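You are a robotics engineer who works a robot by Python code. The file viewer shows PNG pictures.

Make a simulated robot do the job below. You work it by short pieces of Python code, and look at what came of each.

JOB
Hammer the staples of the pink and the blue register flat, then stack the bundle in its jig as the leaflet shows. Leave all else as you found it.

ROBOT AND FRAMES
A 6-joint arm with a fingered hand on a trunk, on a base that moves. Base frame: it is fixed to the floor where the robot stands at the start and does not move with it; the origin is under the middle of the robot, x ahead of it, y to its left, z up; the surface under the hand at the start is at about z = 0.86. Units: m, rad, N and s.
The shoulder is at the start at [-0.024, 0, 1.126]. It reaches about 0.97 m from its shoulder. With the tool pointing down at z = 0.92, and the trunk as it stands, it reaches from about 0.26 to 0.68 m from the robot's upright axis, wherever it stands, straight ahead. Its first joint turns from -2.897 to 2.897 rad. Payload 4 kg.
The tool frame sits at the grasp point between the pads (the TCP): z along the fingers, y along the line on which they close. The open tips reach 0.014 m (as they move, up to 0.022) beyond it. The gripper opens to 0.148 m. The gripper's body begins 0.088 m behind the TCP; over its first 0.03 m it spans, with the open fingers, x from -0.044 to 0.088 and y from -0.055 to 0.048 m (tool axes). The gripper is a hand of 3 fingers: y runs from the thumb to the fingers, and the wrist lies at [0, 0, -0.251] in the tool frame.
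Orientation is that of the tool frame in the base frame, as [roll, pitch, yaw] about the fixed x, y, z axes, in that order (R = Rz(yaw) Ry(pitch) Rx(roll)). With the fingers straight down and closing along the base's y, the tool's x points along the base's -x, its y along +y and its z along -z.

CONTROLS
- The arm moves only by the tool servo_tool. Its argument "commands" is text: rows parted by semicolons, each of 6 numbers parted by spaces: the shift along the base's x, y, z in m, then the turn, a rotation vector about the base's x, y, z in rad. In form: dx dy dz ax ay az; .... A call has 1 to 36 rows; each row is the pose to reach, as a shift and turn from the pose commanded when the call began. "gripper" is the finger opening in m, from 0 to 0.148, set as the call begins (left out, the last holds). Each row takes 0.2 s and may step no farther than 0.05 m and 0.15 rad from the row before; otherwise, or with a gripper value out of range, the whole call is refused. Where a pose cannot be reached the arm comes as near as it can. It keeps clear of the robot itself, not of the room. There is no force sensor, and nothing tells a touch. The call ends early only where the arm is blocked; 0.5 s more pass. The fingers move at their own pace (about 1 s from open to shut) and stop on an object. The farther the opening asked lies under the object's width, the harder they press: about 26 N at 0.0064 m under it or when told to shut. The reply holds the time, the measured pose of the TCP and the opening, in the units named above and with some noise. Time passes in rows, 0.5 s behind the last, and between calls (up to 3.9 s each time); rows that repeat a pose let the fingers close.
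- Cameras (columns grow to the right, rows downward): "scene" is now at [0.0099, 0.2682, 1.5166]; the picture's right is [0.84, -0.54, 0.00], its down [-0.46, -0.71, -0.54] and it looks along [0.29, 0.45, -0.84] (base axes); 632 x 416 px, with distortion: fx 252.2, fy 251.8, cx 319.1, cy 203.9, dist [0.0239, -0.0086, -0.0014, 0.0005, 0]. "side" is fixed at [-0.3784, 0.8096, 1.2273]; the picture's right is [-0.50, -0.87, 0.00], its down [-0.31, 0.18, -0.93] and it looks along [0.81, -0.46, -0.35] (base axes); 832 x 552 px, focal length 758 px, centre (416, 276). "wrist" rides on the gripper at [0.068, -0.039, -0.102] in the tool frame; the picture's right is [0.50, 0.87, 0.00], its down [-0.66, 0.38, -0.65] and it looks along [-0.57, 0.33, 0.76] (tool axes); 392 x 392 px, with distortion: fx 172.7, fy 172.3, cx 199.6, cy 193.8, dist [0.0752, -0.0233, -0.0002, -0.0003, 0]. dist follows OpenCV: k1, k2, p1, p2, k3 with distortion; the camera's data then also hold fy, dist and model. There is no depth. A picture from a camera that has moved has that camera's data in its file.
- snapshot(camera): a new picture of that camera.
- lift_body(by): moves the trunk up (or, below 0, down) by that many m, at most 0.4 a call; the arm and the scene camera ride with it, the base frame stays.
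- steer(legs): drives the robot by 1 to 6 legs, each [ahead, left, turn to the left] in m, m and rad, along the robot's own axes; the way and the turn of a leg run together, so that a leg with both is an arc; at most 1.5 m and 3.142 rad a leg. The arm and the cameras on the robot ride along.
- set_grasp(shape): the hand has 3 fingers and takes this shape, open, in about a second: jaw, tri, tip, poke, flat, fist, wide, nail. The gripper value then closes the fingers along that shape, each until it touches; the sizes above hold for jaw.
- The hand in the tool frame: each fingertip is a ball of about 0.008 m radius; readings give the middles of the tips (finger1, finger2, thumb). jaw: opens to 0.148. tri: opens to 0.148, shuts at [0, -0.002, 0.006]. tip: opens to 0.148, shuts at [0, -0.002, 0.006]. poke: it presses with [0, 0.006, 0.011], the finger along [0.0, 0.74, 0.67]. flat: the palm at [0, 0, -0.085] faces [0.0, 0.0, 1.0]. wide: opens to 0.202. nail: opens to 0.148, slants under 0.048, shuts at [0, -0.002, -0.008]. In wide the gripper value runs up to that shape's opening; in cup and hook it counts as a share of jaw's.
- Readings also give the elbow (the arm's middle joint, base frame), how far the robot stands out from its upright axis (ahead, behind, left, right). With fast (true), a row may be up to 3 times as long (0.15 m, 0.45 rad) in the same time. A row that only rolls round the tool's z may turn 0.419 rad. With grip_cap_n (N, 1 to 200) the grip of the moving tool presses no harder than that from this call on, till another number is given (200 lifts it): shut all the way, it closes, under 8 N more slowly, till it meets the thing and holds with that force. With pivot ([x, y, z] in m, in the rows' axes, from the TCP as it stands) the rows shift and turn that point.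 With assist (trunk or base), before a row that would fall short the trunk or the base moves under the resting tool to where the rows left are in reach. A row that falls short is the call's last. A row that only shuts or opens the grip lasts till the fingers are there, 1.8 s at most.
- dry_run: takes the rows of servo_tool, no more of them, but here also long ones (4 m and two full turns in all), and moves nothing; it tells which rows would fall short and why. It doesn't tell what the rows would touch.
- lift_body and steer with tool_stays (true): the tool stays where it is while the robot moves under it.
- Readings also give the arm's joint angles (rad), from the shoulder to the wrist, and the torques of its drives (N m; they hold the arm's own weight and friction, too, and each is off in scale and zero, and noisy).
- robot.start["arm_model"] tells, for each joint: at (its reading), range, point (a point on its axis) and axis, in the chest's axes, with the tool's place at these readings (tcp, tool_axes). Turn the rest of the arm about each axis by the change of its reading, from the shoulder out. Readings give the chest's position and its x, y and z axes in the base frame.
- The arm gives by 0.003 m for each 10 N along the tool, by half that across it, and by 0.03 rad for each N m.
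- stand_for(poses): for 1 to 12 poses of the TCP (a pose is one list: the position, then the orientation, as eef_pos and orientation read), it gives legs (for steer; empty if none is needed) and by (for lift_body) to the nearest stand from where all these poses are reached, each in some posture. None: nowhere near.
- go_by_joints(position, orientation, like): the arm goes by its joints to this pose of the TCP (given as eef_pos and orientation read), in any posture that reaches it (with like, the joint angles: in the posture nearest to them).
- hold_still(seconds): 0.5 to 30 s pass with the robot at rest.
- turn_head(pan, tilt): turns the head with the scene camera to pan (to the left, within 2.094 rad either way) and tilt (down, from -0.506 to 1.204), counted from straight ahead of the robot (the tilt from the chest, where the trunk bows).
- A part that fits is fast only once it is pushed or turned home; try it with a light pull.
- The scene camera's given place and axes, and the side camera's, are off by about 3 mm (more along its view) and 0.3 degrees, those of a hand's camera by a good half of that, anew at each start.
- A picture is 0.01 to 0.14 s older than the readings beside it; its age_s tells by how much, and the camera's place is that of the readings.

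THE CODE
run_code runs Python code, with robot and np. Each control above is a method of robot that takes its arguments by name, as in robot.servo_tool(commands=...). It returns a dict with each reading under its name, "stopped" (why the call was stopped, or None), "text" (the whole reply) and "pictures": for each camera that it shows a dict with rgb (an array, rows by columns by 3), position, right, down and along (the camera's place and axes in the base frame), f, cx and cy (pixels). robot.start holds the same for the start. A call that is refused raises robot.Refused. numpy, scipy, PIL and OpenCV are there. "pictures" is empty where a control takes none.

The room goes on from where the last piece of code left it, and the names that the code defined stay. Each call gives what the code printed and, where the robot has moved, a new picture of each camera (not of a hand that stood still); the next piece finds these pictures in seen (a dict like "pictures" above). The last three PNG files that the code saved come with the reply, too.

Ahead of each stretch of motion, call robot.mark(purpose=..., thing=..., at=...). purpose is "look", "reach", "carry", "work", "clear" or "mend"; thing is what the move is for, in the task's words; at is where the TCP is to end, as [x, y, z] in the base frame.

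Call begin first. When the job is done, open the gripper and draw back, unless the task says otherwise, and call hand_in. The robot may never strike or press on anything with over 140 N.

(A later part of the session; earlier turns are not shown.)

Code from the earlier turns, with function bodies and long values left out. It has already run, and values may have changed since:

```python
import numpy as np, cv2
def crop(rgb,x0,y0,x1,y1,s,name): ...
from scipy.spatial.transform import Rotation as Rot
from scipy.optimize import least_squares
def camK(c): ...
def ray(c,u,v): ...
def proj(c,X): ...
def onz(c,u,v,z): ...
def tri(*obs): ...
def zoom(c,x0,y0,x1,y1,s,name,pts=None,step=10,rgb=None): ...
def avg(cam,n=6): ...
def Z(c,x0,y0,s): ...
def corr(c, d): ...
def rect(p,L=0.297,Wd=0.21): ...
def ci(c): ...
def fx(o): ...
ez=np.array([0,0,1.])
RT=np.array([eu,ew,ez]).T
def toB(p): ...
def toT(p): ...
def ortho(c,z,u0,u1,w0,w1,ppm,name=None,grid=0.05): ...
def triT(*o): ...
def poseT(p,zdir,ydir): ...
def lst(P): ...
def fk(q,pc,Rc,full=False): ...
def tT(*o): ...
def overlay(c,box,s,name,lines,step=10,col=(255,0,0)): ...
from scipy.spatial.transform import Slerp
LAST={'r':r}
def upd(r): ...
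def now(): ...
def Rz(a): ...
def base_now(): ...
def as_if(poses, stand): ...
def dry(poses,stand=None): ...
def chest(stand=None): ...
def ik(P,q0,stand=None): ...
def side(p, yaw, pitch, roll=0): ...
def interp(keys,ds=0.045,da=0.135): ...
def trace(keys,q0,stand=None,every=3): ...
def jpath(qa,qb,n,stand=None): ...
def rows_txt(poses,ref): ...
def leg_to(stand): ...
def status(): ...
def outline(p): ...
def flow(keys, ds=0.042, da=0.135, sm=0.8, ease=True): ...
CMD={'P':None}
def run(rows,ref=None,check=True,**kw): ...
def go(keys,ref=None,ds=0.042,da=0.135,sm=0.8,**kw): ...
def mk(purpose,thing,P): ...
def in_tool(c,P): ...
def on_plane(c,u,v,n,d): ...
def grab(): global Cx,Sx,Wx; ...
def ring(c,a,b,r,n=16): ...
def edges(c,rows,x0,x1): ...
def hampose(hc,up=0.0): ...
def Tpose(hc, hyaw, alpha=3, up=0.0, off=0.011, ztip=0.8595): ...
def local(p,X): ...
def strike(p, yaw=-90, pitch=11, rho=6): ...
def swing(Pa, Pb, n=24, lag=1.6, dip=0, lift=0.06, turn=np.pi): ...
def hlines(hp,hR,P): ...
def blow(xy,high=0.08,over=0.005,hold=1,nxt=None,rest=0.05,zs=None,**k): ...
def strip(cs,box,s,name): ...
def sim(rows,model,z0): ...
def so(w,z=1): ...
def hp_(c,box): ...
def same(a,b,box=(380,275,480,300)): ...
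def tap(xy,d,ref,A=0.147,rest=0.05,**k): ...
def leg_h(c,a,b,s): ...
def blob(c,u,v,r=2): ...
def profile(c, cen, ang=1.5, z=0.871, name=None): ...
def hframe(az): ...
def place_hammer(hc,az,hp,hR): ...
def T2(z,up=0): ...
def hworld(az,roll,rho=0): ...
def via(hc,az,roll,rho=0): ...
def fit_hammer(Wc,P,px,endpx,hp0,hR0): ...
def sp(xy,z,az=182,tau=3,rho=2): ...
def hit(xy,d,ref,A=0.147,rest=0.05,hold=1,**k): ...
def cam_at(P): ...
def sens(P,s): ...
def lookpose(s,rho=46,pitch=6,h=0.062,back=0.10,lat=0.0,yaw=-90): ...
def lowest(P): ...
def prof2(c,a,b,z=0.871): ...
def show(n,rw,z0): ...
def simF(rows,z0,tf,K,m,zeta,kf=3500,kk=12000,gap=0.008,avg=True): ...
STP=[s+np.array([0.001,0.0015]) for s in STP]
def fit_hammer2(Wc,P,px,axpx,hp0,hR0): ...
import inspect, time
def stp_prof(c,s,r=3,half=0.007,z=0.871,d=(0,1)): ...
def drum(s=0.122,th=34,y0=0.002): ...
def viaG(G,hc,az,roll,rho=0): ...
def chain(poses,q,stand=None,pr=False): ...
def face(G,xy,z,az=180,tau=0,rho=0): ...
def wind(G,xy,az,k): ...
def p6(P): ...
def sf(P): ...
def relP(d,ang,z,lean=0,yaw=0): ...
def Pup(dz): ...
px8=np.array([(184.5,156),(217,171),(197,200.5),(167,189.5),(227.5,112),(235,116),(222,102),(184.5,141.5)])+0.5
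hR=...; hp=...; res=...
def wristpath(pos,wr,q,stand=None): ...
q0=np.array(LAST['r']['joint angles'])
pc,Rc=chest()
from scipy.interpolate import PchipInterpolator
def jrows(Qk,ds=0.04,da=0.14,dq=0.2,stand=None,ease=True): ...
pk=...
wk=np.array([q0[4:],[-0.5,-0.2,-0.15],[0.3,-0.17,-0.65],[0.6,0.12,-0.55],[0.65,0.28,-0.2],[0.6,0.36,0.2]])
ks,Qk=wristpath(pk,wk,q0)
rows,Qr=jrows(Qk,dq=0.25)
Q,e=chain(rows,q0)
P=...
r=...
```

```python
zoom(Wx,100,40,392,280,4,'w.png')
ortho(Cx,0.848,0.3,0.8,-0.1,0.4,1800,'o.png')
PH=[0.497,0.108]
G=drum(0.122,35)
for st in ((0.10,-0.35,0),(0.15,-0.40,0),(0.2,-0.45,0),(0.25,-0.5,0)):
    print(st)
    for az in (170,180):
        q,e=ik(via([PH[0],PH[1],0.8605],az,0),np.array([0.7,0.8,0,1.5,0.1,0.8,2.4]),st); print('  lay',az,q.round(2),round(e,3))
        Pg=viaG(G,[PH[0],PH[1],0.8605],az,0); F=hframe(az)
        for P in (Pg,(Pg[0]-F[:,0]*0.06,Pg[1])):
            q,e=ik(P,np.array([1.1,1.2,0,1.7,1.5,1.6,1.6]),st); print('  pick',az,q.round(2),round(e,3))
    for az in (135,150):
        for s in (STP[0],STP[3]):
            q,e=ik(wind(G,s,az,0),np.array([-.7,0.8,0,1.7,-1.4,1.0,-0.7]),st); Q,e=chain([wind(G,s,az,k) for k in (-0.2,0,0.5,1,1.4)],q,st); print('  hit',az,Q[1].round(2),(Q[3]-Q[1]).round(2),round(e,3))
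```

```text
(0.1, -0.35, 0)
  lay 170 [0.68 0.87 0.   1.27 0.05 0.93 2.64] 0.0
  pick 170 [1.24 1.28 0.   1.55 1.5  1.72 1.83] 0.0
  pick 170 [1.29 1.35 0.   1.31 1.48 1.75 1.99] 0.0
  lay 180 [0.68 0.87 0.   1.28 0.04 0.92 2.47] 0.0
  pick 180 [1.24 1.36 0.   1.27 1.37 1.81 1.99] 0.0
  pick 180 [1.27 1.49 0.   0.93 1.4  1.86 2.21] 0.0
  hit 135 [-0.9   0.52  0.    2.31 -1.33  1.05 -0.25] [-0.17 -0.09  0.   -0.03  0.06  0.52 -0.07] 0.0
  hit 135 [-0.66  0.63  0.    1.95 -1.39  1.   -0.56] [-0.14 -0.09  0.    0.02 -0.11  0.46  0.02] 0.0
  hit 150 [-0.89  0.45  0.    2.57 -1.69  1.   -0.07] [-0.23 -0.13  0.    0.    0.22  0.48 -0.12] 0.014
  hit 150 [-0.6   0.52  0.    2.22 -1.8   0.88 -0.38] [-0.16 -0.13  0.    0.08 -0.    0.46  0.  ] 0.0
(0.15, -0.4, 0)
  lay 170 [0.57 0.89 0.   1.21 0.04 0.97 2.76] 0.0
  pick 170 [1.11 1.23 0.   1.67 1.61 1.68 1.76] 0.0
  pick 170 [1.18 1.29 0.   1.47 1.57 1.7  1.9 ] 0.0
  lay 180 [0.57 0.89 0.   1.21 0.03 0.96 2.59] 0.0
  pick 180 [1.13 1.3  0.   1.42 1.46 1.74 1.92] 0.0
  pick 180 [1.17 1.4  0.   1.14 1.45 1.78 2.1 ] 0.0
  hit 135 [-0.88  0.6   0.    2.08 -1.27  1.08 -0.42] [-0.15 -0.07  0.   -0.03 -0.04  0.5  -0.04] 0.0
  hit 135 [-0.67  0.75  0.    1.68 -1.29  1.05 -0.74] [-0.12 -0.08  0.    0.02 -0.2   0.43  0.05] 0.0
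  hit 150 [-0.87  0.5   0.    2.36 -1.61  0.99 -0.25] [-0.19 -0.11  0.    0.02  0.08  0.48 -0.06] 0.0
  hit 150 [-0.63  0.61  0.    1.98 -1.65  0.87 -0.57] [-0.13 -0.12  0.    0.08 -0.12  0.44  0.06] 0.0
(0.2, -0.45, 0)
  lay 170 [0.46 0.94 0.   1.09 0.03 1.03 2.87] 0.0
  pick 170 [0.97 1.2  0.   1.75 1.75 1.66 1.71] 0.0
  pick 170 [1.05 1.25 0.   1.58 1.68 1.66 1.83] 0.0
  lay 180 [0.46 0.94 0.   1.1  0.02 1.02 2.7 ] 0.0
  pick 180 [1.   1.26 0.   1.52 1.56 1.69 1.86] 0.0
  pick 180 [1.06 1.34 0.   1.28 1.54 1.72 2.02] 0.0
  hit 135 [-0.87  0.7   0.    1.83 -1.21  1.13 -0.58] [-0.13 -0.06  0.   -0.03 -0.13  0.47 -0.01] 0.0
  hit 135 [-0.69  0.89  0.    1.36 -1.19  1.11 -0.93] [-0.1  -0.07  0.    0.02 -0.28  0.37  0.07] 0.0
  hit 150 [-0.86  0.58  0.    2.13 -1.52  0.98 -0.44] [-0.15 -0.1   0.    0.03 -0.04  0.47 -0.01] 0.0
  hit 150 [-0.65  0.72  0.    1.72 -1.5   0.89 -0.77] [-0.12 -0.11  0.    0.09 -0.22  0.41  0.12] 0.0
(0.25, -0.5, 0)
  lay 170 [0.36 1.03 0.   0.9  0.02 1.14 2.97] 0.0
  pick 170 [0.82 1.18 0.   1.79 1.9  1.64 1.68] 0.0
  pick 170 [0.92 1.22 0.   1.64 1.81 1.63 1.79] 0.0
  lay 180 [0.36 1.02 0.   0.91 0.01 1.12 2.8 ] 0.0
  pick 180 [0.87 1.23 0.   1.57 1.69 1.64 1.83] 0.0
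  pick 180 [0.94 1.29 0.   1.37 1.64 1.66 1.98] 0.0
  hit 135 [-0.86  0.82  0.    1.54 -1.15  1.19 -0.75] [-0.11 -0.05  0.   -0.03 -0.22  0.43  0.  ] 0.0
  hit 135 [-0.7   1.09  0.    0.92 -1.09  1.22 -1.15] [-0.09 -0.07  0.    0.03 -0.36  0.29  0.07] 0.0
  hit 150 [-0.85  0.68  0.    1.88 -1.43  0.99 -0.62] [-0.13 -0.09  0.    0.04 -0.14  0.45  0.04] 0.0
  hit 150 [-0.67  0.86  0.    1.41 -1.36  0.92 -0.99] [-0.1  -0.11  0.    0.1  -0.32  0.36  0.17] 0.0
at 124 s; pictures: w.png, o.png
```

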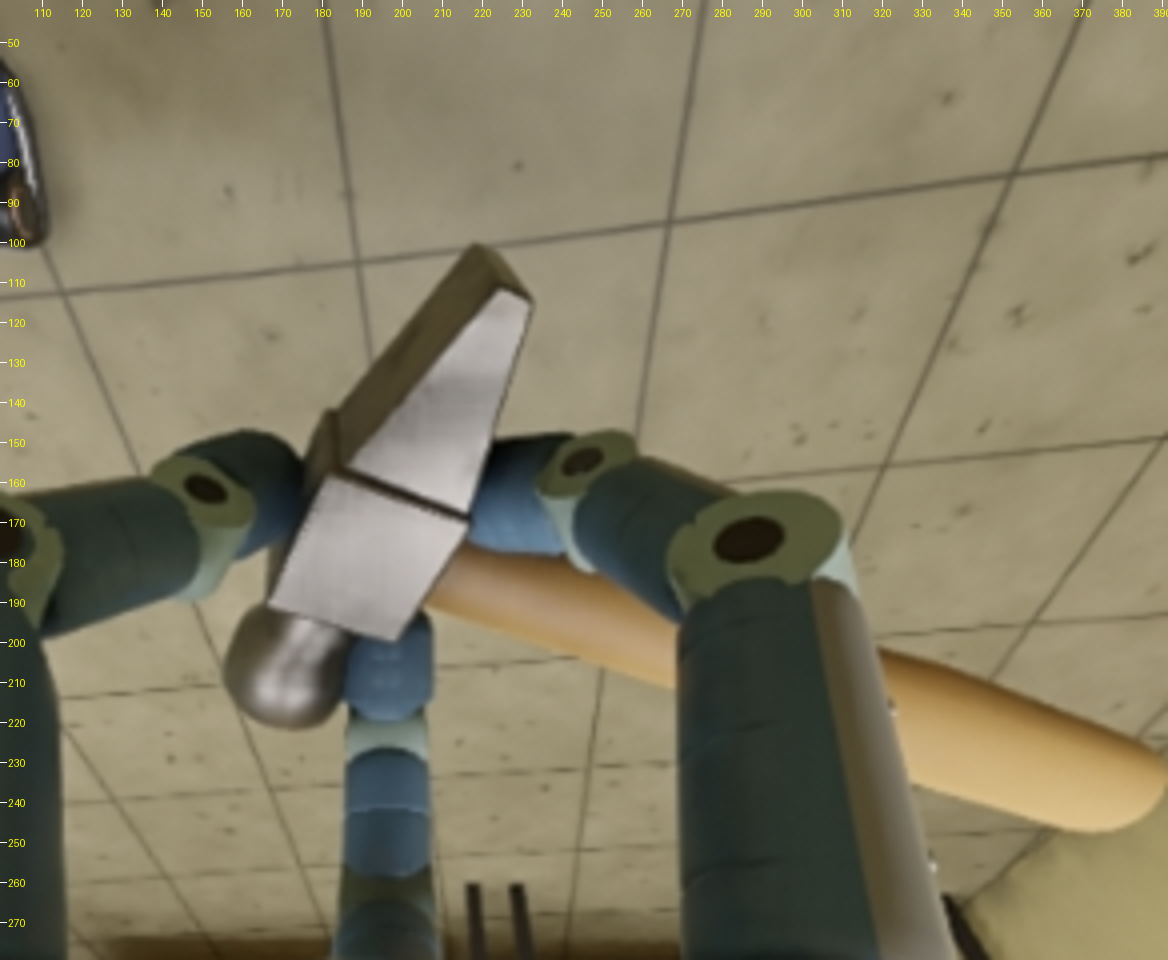

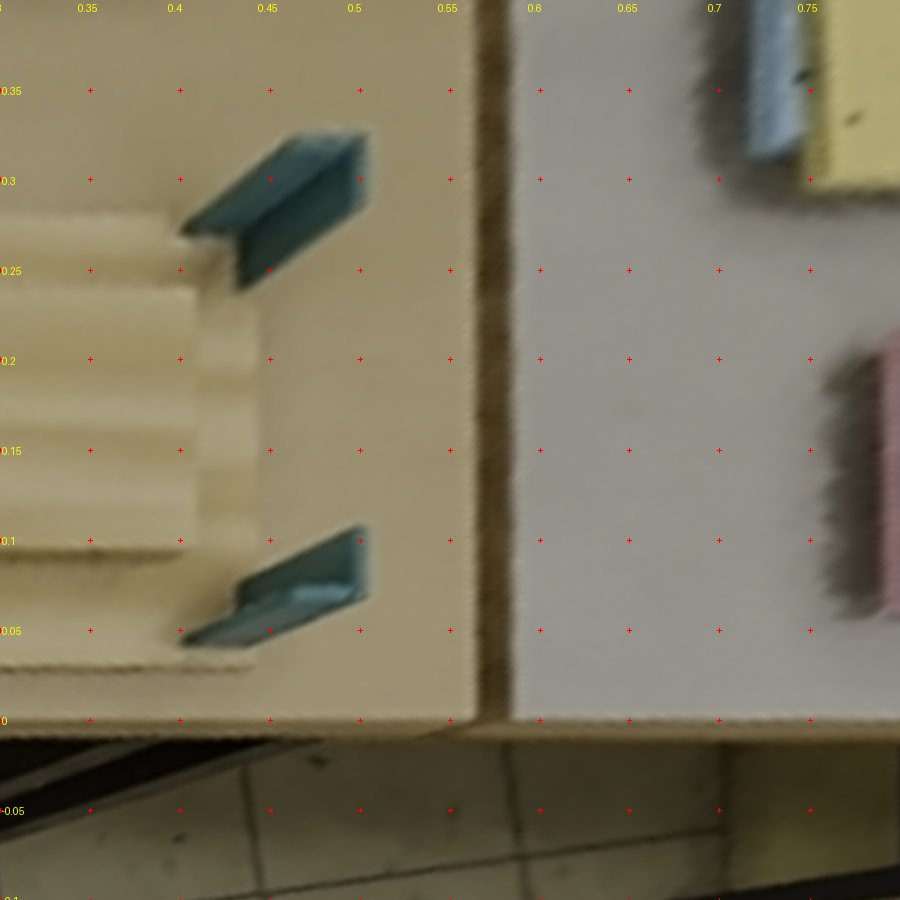

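```python
P=now()
px8=np.array([(182.5,158),(216.5,170),(198.5,199.5),(166.5,190),(224.5,111),(232,114.5),(218.5,100),(182,141.5)])+0.5
for _ in range(3): hp,hR,res=fit_hammer(Wx,P,px8,(379,239),hp,hR)
print(hp.round(4),hR.round(3),res)
PH=[0.515,0.110]
Pover=via([PH[0],PH[1],0.878],180,0)
mk("mend","hammer",via([PH[0],PH[1],0.8605],180,0))
r=upd(robot.steer(legs=[leg_to((0.17,-0.43,0))])); status(); CMD['P']=now()
q0=np.array(LAST['r']['joint angles'])
ks=[CMD['P'],via([0.60,-0.20,0.88],-145,0),via([0.535,0.0,0.925],-172,0),via([0.518,0.105,0.915],180,0),Pover]
rows=flow(ks,ds=0.04,da=0.14,sm=0.6); Q,e=chain(rows,q0); print(len(rows),e,Q[-1].round(2))
print(np.array([toT(P[0]) for P in rows]).round(3))
r=run(rows,CMD['P'])
grab(); overlay(Wx,(100,40,392,280),4,'w.png',hlines(hp,hR,now()))
```

```text
[ 0.0006 -0.0081  0.0045] [[-0.998  0.065  0.013]
 [ 0.066  0.993  0.096]
 [-0.006  0.096 -0.995]] [ 1.2 -1.9  0.  -1.  -1.4  0.3 -1.   0.6  0.3  0.5  0.9  0.9 -0.4  0.6
 -0.5  0.1  0.6 -0.5  0.  -0.  -0. ]
t 127.1 stopped None | TCP [ 0.6417 -0.3545  0.7222] z [ 0.011 -0.035 -0.999] y [ 0.883 -0.468  0.027] | grip 0.0369 [[0.0192, 0.0106, 0.0043], [-0.0178, 0.0096, 0.0043], [-0.0005, -0.0256, 0.0041]]
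  base [ 0.167 -0.431] -0.005 q [1.3, 0.983, 0.0, 1.81, 0.29, 0.325, 0.48] tau [3.14, -21.68, -0.43, -4.67, -0.09, -0.19, -0.06] chest z 1.1287
16 6.956631521112292e-07 [0.53 0.98 0.   0.97 0.01 1.16 2.66]
[[ 0.638 -0.341  0.737]
 [ 0.632 -0.316  0.765]
 [ 0.625 -0.291  0.793]
 [ 0.619 -0.265  0.821]
 [ 0.612 -0.24   0.848]
 [ 0.605 -0.214  0.874]
 [ 0.594 -0.181  0.89 ]
 [ 0.582 -0.146  0.899]
 [ 0.57  -0.111  0.907]
 [ 0.558 -0.076  0.915]
 [ 0.546 -0.041  0.923]
 [ 0.536 -0.005  0.928]
 [ 0.528  0.032  0.926]
 [ 0.522  0.069  0.922]
 [ 0.516  0.098  0.9  ]
 [ 0.514  0.102  0.883]]
t 130.8 stopped None | TCP [0.5121 0.1031 0.8858] z [ 0.011 -0.09  -0.996] y [-0.063 -0.994  0.089] | grip 0.038 [[0.0188, 0.0101, 0.0041], [-0.0178, 0.0096, 0.0043], [-0.0005, -0.0256, 0.0041]]
  base [ 0.167 -0.431] -0.005 q [0.529, 0.972, 0.0, 0.977, 0.014, 1.148, 2.665] tau [2.63, -26.48, -0.1, -8.41, -0.24, 0.19, -0.07] chest z 1.1287
at 131 s; pictures: scene, wrist, side, w.png
```

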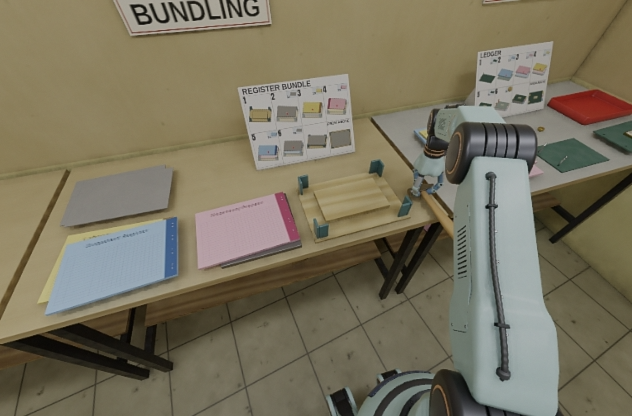

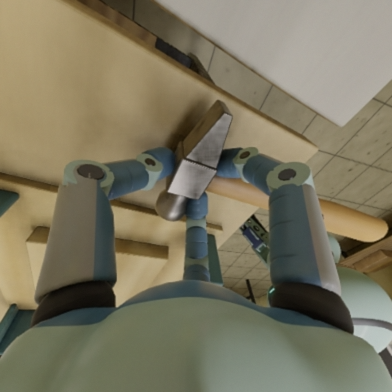

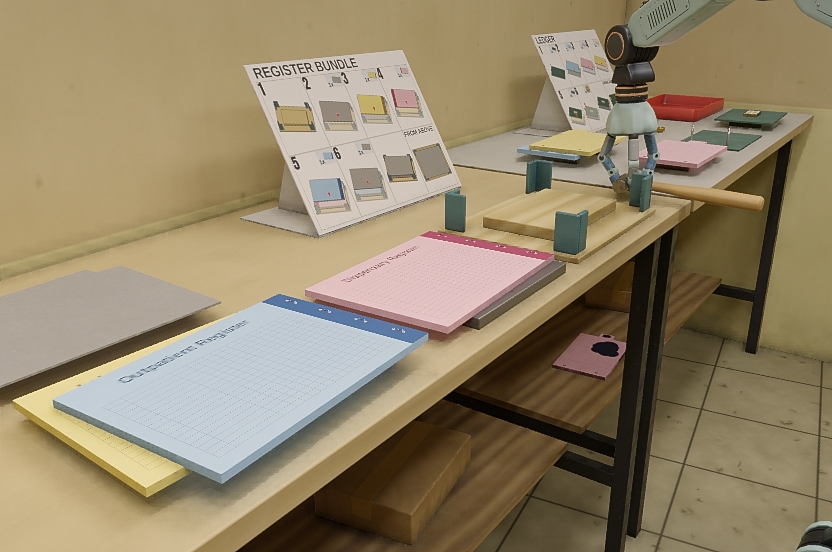

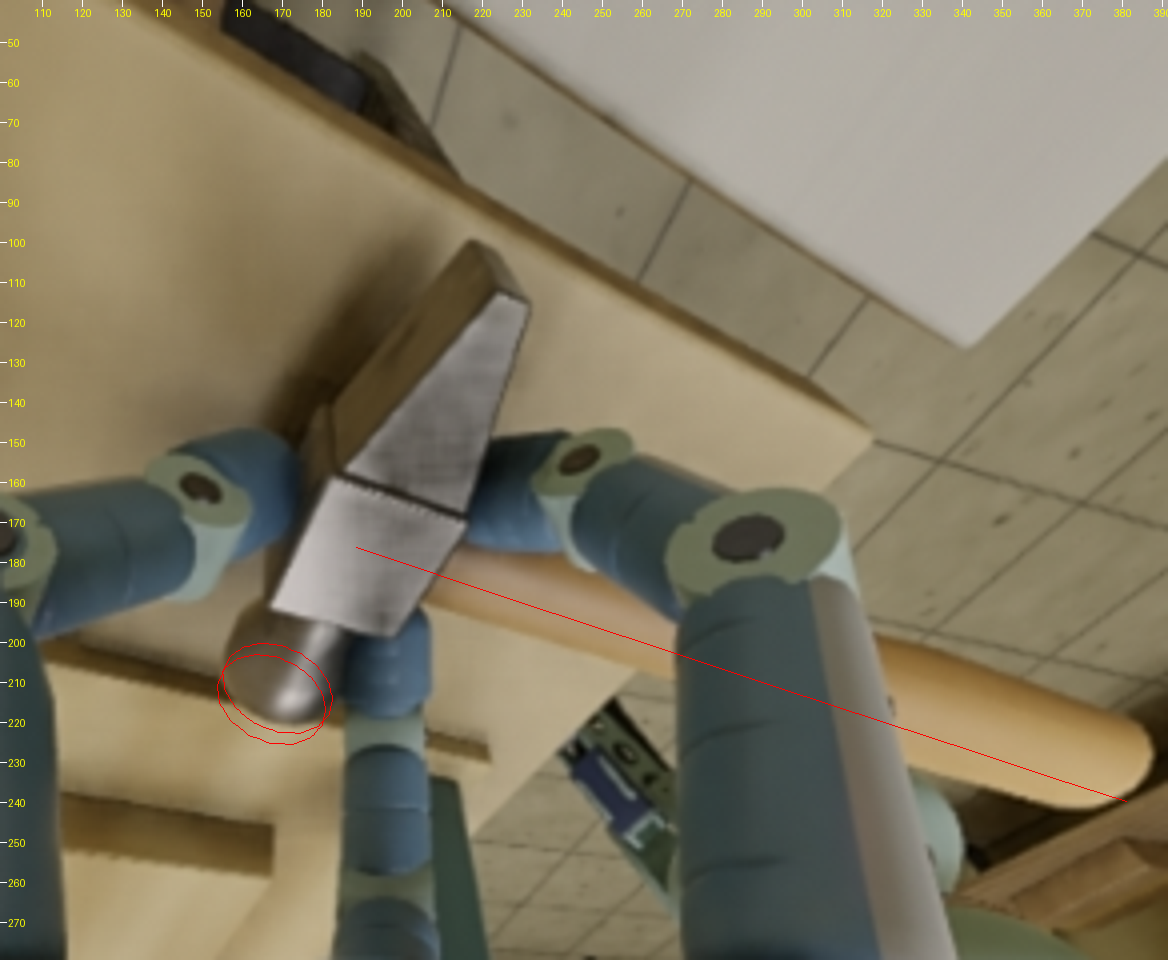

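```python
Pl=via([PH[0],PH[1],0.8612],180,0,-1.0)
print([toT(Pl[0]+Pl[1]@np.array(t)).round(4) for t in LAST['r']['fingertips']])
r=run([(Pl[0]+ez*0.008,Pl[1]),(Pl[0]+ez*0.002,Pl[1]),Pl],CMD['P'])
grab(); zoom(Sx,590,140,790,240,6,'s.png')
```

```text
[array([0.5319, 0.0907, 0.8633]), array([0.4954, 0.0936, 0.8626]), array([0.515 , 0.1275, 0.8603])]
t 131.7 stopped None | TCP [0.5143 0.1034 0.8694] z [ 0.009 -0.078 -0.997] y [-0.064 -0.995  0.078] | grip 0.038 [[0.0188, 0.0101, 0.0041], [-0.0178, 0.0096, 0.0043], [-0.0005, -0.0256, 0.0041]]
  base [ 0.167 -0.431] -0.005 q [0.532, 0.993, 0.0, 0.986, 0.021, 1.11, 2.658] tau [1.8, -24.39, -0.44, -8.3, -0.2, -0.04, 0.06] chest z 1.1288
at 132 s; pictures: scene, wrist, side, s.png
```

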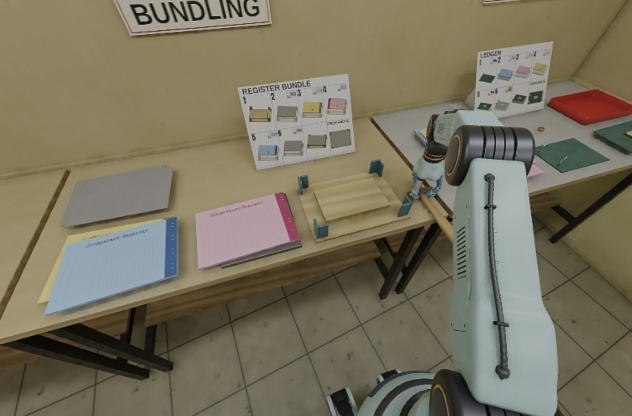

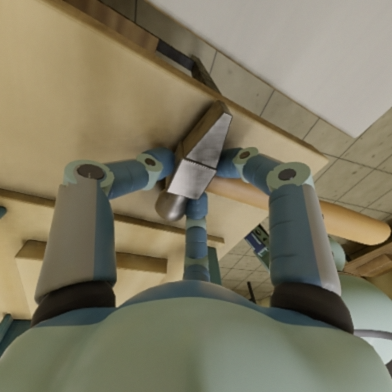

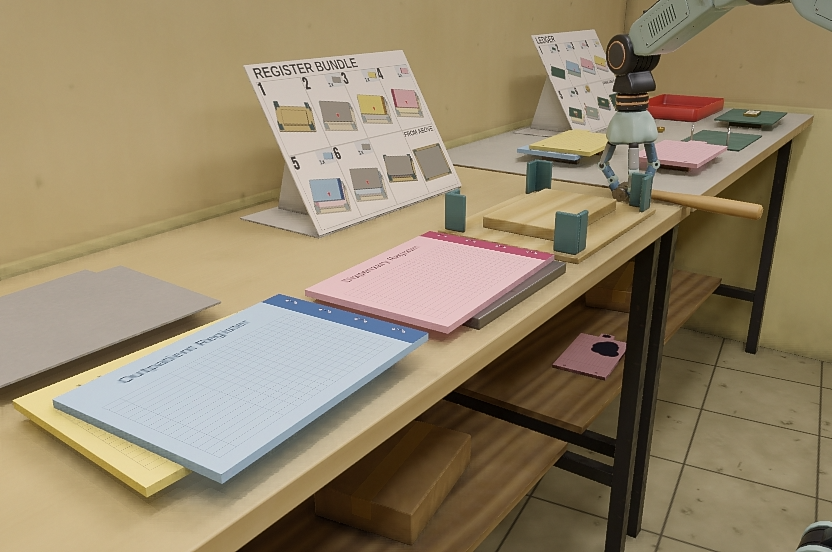

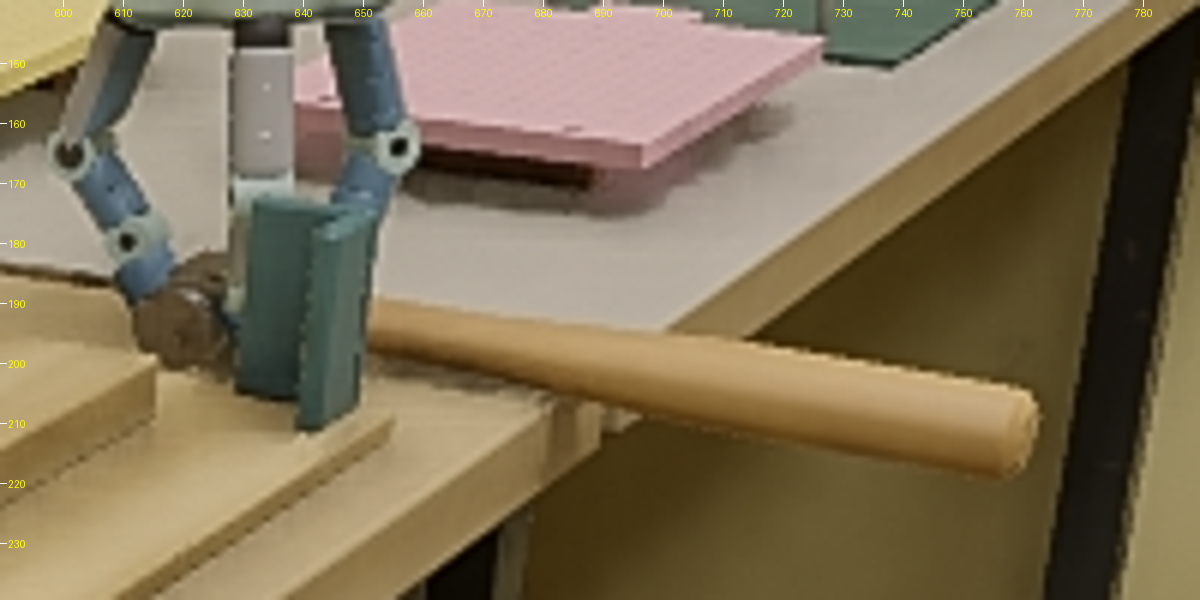

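```python
r=run([Pl],Pl,gripper=0.054)
grab(); zoom(Sx,590,140,790,240,6,'s.png'); zoom(Wx,100,40,392,280,4,'w.png')
```

```text
t 133.0 stopped None | TCP [0.5149 0.1037 0.8684] z [ 0.009 -0.078 -0.997] y [-0.064 -0.995  0.078] | grip 0.0551 [[0.0299, 0.0169, 0.006], [-0.0321, 0.0182, 0.0053], [0.0004, -0.0347, 0.0058]]
  base [ 0.167 -0.431] -0.005 q [0.532, 0.995, 0.0, 0.986, 0.023, 1.11, 2.658] tau [2.3, -23.58, -0.33, -7.8, -0.11, -0.03, 0.01] chest z 1.1287
at 133 s; pictures: scene, wrist, side, s.png, w.png
```

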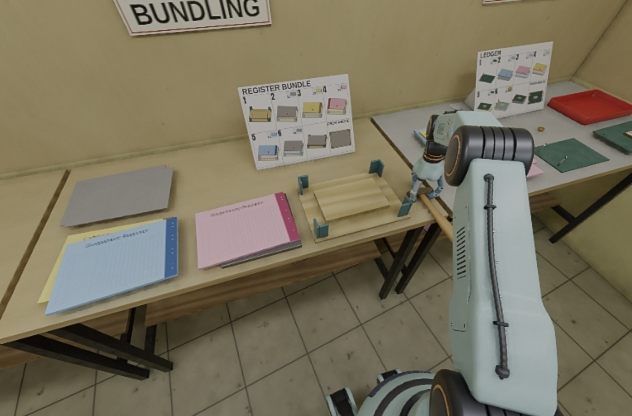

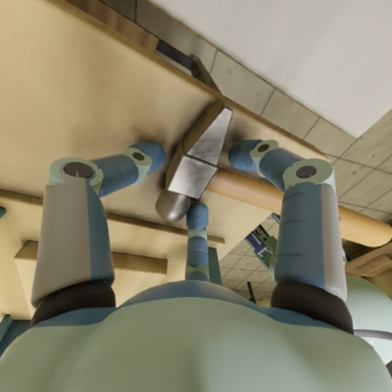

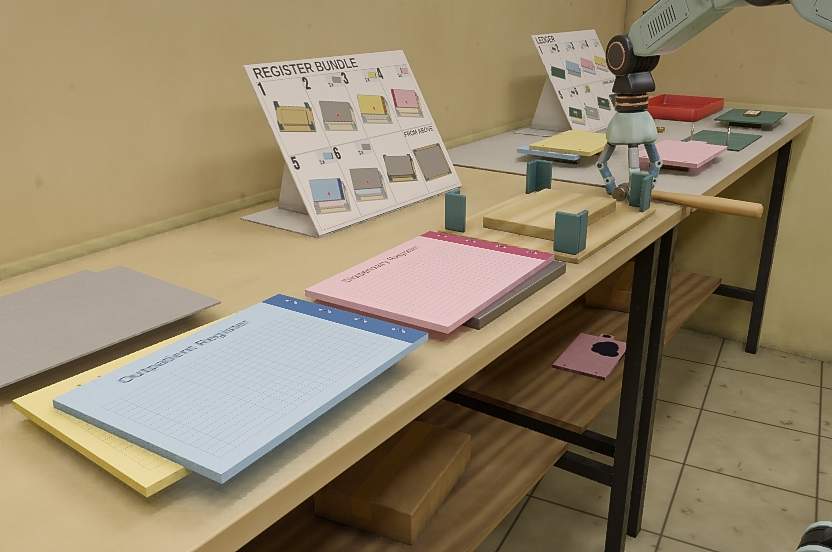

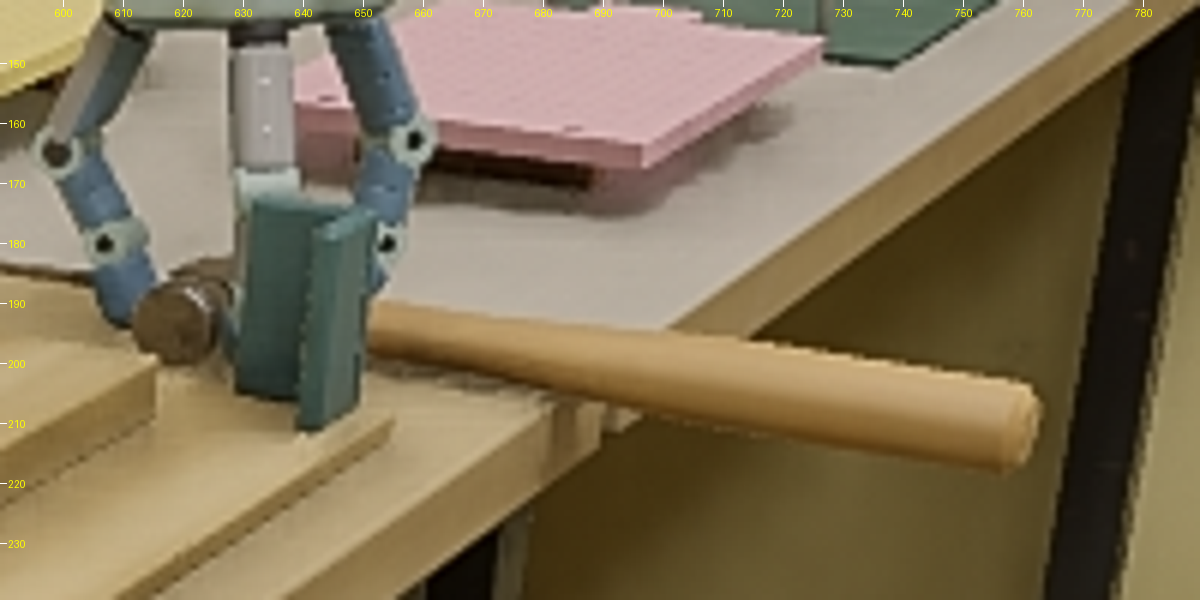

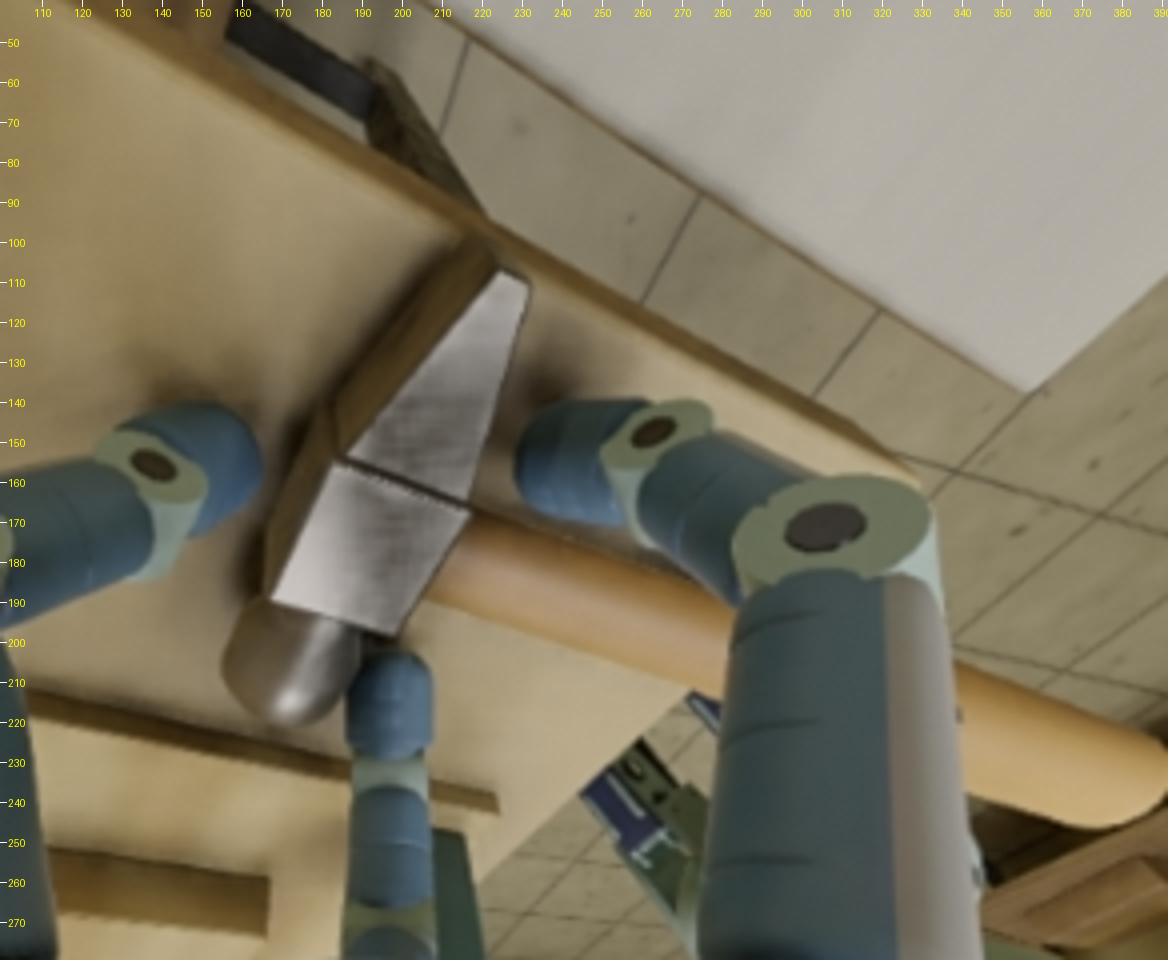

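```python
P=now()
px8=np.array([(183.5,154.5),(217,167.5),(198,199),(167,189),(224.5,106.5),(231.5,110.5),(217,97.5),(181,140)])+0.5
a,b=hp,hR
for _ in range(3): a,b,res=fit_hammer(Wx,P,px8,(380,236),a,b)
hpW=P[0]+P[1]@a; hRW=P[1]@b
print(res,toT(hpW).round(4),(RT.T@hRW).round(3),toT(hpW+0.255*hRW[:,1]).round(4))
print(tT([Wx,Sx],[(380,236),(759.5,210)]) if False else '')
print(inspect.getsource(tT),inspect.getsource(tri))
print(proj(Sx,np.array([hpW+0.255*hRW[:,1],hpW+0.046*hRW[:,0]])))
```

```text
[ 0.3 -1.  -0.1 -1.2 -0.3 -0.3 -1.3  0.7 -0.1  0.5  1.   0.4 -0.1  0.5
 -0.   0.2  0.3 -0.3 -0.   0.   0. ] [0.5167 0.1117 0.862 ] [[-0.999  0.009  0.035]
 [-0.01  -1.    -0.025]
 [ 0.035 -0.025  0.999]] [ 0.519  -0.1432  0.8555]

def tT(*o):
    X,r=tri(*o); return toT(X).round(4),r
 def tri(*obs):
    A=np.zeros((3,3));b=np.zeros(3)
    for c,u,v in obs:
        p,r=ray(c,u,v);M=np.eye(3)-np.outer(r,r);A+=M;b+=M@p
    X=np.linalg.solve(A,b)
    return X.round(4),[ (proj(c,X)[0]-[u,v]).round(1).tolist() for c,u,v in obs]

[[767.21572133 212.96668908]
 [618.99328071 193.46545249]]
at 133 s; pictures: none, as the robot has not moved
```

```python
print(tT((Wx,380,236),(Sx,760,210.5)))
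print(on_plane.__doc__, toT(onz(Sx,760,210.5,0.8605)).round(4), toT(onz(Wx,380,236,0.8605)).round(4))
print(tT((Wx,171,207),(Sx,618.5,194)))
zoom(Cx,400,165,470,250,12,'c.png',pts=np.array([hpW+t*hRW[:,1] for t in (0,0.05,0.1,0.15,0.2,0.24)]))
zoom(Sx,590,160,790,240,6,'s.png',pts=np.array([hpW+t*hRW[:,1] for t in (0,0.05,0.1,0.15,0.2,0.24)]))
print([toT(onz(Sx,x,y,0.848)).round(4) for x,y in((690,206),(672,212),(640,230))])
```

```text
(array([ 0.5192, -0.1316,  0.8595]), [[-1.7, -0.9], [0.6, -0.7]])
None [ 0.5095 -0.1326  0.8605] [ 0.5195 -0.133   0.8605]
(array([0.4742, 0.1118, 0.8616]), [[-1.7, -0.0], [0.8, 0.1]])
[array([ 0.5159, -0.0102,  0.848 ]), array([0.456, 0.004, 0.848]), array([0.3154, 0.0123, 0.848 ])]
at 133 s; pictures: c.png, s.png
```

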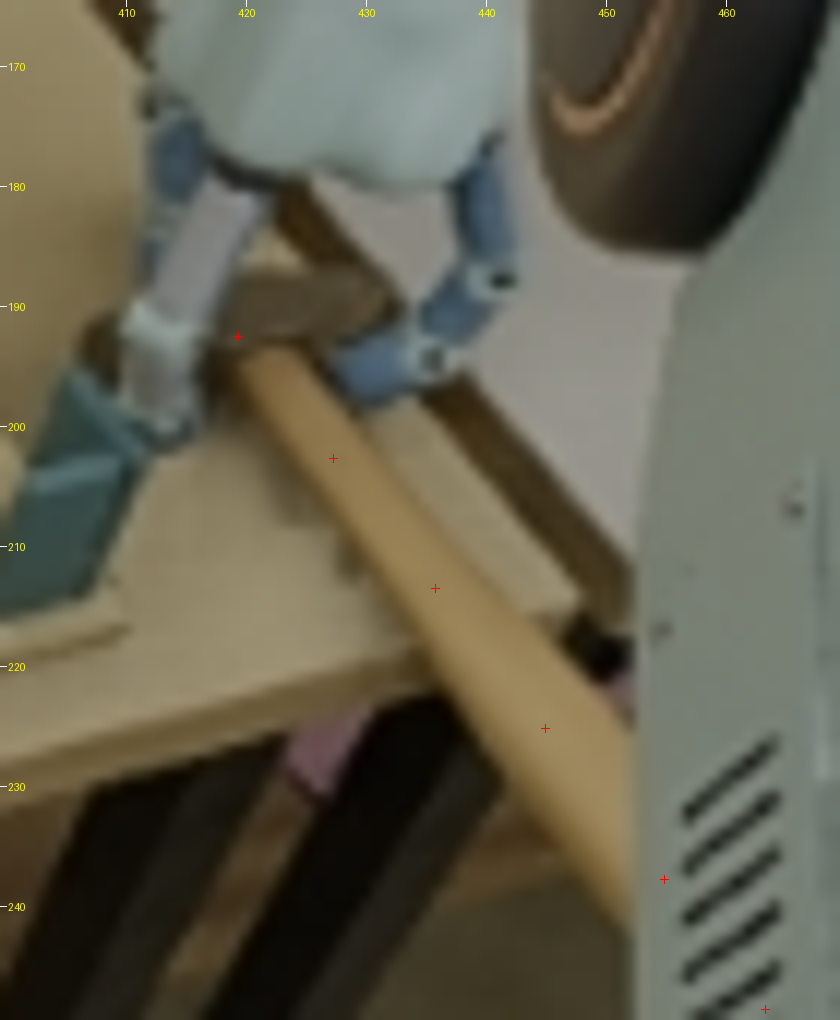

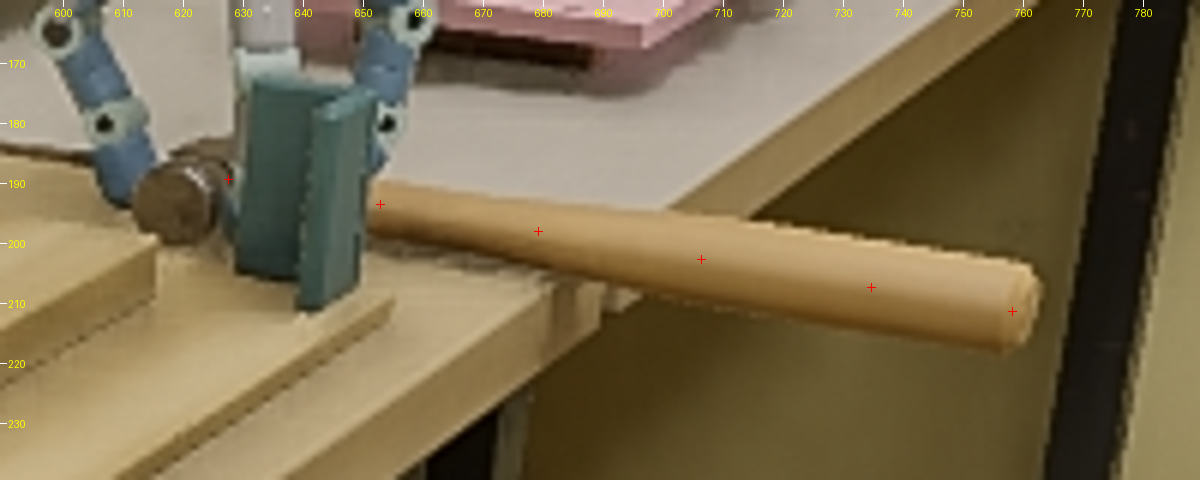

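```python
HP=np.array([0.5167,0.1117,0.8606]); AZ=180.5
G=drum(0.128,36,0.0)
Pg=viaG(G,HP,AZ,0); F=hframe(AZ)
pre=(Pg[0]-F[:,0]*0.055+F[:,1]*0.035,Pg[1])
up=(Pl[0]+ez*0.045,Pl[1])
Rm=Slerp([0,1],Rot.from_matrix([up[1],pre[1]]))
mid=(toB([0.565,0.035,0.94]),Rm(0.42).as_matrix())
mid2=(pre[0]+ez*0.03+F[:,1]*0.01,Rm(0.88).as_matrix())
path=flow([Pl,up,mid,mid2,pre],ds=0.03,da=0.135,sm=0.45)
q0=np.array(LAST['r']['joint angles']); Q,e=chain(path,q0); print(len(path),e)
def handpts(o):
    r=0.008+o/2; k=0.05+0.35*o/2; L=[]
    for d in (np.array([0.866,0.5]),np.array([-0.866,0.5]),np.array([0,-1.])):
        for a,z in ((r,0.006),((r+k)/2,-0.015),(k,-0.036),((k+0.037)/2,-0.063),(0.037,-0.09)): L.append([*(d*a),z])
    return np.array(L)
def handle_clear(P,o,hc=None,F=None):
    X=np.r_[handpts(o),[[0,0.036,-0.097],[0.076,-0.039,-0.102]]]@P[1].T+P[0]-hc
    t=np.clip(X@F[:,1],0,0.243); d=np.linalg.norm(X-t[:,None]*F[:,1],axis=1)-0.012-0.014
    T=np.array([toT(x) for x in X+hc]); tb=np.where(T[:,1]>0,T[:,2]-0.848,np.hypot(T[:,1],np.maximum(0,T[:,2]-0.848)))-0.01
    return d.min().round(3),tb.min().round(3)
for P,q in zip(path,Q): print(toT(P[0]).round(3),q.round(2),handle_clear(P,0.056,toB(HP),F))
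mk("reach","hammer handle",Pg)
r=run(path,Pl)
grab(); hpW=toB(HP); hRW=F
zoom(Sx,610,130,830,280,5,'s.png',pts=np.array([hpW+t*hRW[:,1] for t in (0,0.05,0.1,0.15,0.2,0.243)]+[now()[0]]))
zoom(Wx,0,0,392,392,3,'w.png',step=20,pts=np.array([hpW+t*hRW[:,1] for t in (0,0.05,0.1,0.15,0.2,0.243)]+[toB([u,0,0.848]) for u in (0.45,0.5,0.55,0.6)]))
```

```text
16 2.167318403543371e-07
[0.514 0.102 0.882] [0.54 0.97 0.   0.99 0.02 1.13 2.66] (np.float64(0.003), np.float64(0.015))
[0.516 0.099 0.91 ] [0.56 0.93 0.   1.   0.06 1.17 2.63] (np.float64(0.021), np.float64(0.044))
[0.525 0.087 0.918] [0.63 0.91 0.   1.02 0.2  1.18 2.56] (np.float64(0.028), np.float64(0.05))
[0.534 0.075 0.923] [0.7  0.91 0.   1.04 0.33 1.2  2.48] (np.float64(0.036), np.float64(0.051))
[0.543 0.064 0.928] [0.76 0.91 0.   1.05 0.45 1.24 2.42] (np.float64(0.043), np.float64(0.052))
[0.552 0.052 0.933] [0.82 0.93 0.   1.06 0.57 1.29 2.37] (np.float64(0.048), np.float64(0.054))
[0.561 0.04  0.937] [0.89 0.95 0.   1.06 0.68 1.34 2.32] (np.float64(0.053), np.float64(0.055))
[0.566 0.026 0.935] [0.94 0.97 0.   1.08 0.78 1.39 2.27] (np.float64(0.051), np.float64(0.051))
[0.568 0.011 0.928] [0.99 1.   0.   1.12 0.88 1.42 2.22] (np.float64(0.043), np.float64(0.042))
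[ 0.57  -0.005  0.92 ] [1.04 1.04 0.   1.16 0.98 1.47 2.17] (np.float64(0.037), np.float64(0.038))
[ 0.572 -0.021  0.912] [1.08 1.08 0.   1.18 1.06 1.53 2.12] (np.float64(0.031), np.float64(0.04))
[ 0.573 -0.037  0.905] [1.13 1.14 0.   1.2  1.13 1.59 2.09] (np.float64(0.026), np.float64(0.047))
[ 0.575 -0.053  0.897] [1.16 1.19 0.   1.22 1.2  1.65 2.07] (np.float64(0.022), np.float64(0.046))
[ 0.577 -0.062  0.886] [1.18 1.26 0.   1.21 1.28 1.72 2.06] (np.float64(0.02), np.float64(0.042))
[ 0.577 -0.058  0.869] [1.18 1.35 0.   1.17 1.38 1.78 2.08] (np.float64(0.022), np.float64(0.028))
[ 0.577 -0.056  0.861] [1.18 1.39 0.   1.15 1.42 1.8  2.09] (np.float64(0.025), np.float64(0.022))
t 136.6 stopped None | TCP [ 0.5771 -0.0537  0.8624] z [-0.598  0.801 -0.003] y [-0.801 -0.598  0.001] | grip 0.0548 [[0.0299, 0.0169, 0.006], [-0.0312, 0.0171, 0.0063], [0.0004, -0.0347, 0.0058]]
  base [ 0.167 -0.431] -0.005 q [1.173, 1.393, 0.0, 1.147, 1.419, 1.799, 2.091] tau [3.26, -23.0, -0.56, -4.92, 0.52, 0.78, -0.06] chest z 1.1287
at 137 s; pictures: scene, wrist, side, s.png, w.png
```

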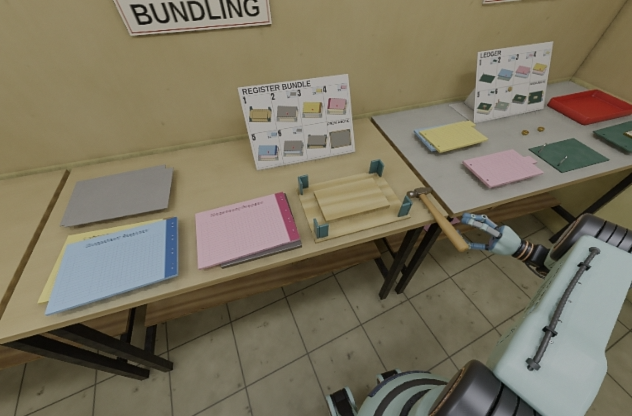

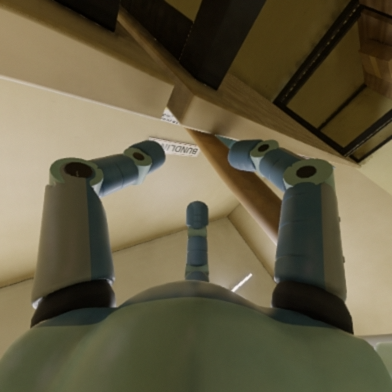

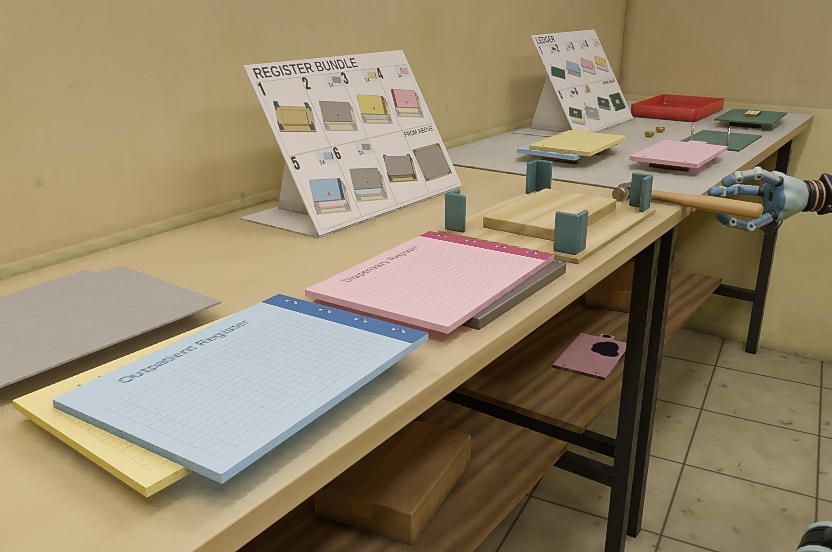

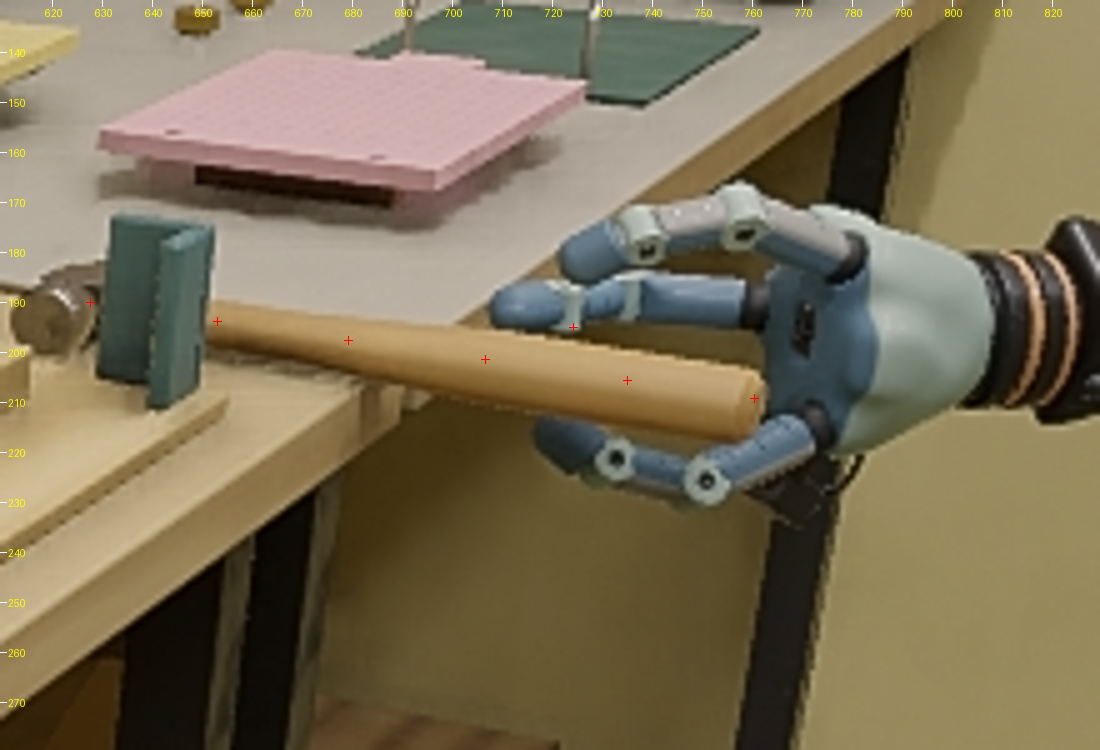

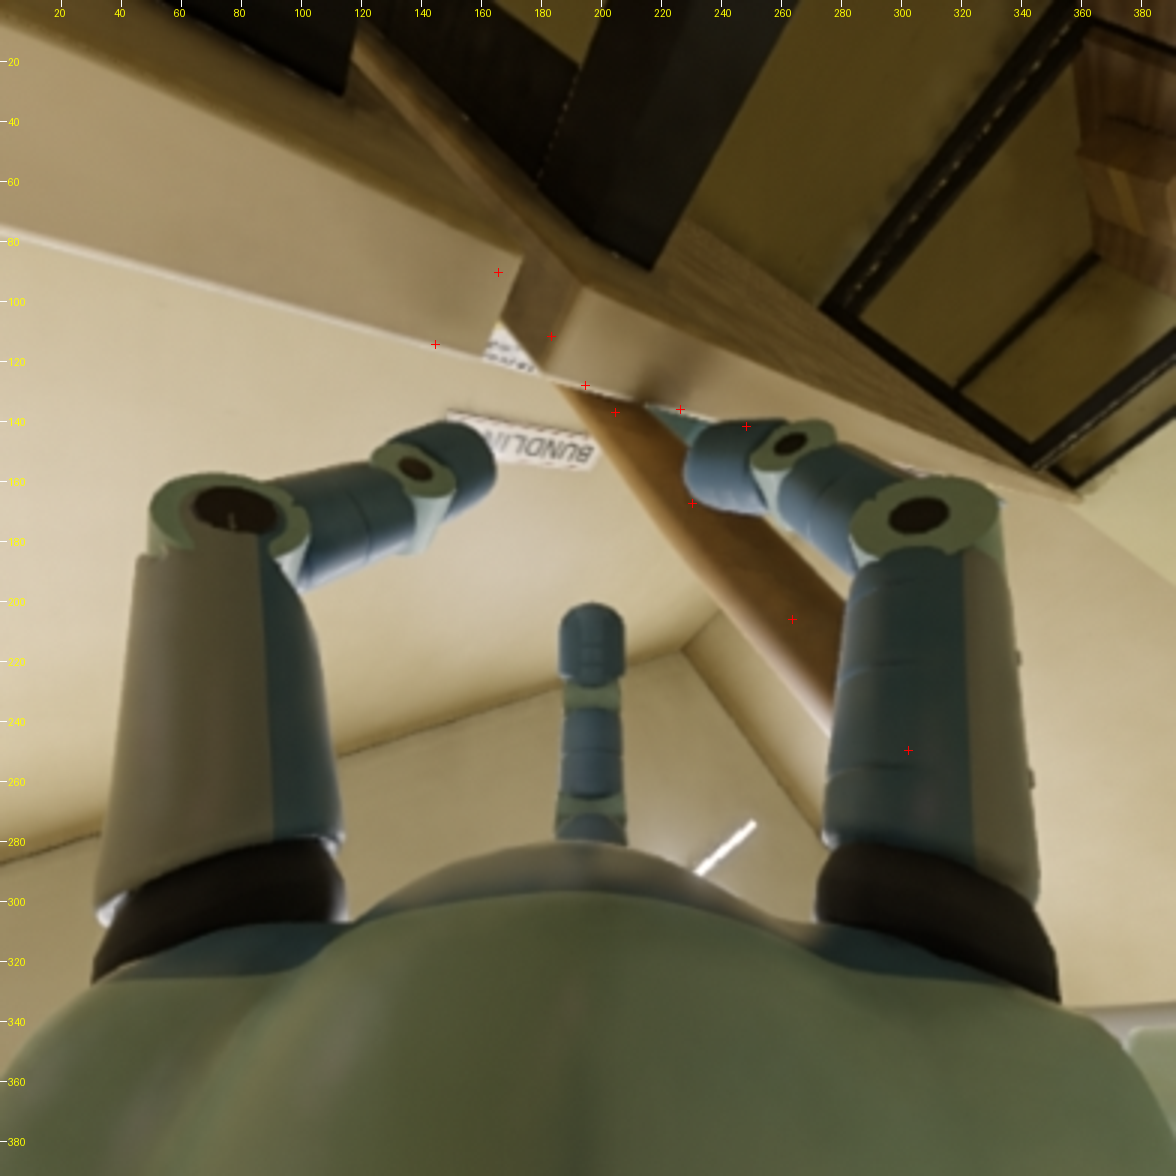

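```python
Pg=viaG(G,HP,AZ,0)
mid=(Pg[0]-F[:,0]*0.012+F[:,1]*0.012,Pg[1])
path=flow([pre,mid,Pg],ds=0.02,sm=0.3)
for P in path: print(toT(P[0]).round(3),handle_clear(P,0.054,toB(HP),F))
r=run(path,pre)
grab(); zoom(Sx,610,130,830,280,5,'s0.png')
```

```text
[ 0.569 -0.051  0.861] (np.float64(0.019), np.float64(0.019))
[ 0.554 -0.044  0.861] (np.float64(0.009), np.float64(0.012))
[ 0.54  -0.036  0.861] (np.float64(0.005), np.float64(0.006))
[ 0.527 -0.026  0.861] (np.float64(0.006), np.float64(0.003))
[ 0.521 -0.021  0.861] (np.float64(0.002), np.float64(0.003))
t 138.1 stopped None | TCP [ 0.521  -0.0195  0.8623] z [-0.597  0.802 -0.003] y [-0.802 -0.597  0.001] | grip 0.0548 [[0.0299, 0.0169, 0.006], [-0.0312, 0.0171, 0.0063], [0.0004, -0.0347, 0.0058]]
  base [ 0.167 -0.431] -0.005 q [1.079, 1.314, 0.0, 1.342, 1.478, 1.735, 1.977] tau [2.89, -22.08, -0.34, -4.79, 0.28, 0.93, 0.01] chest z 1.1287
at 138 s; pictures: scene, wrist, side, s0.png
```

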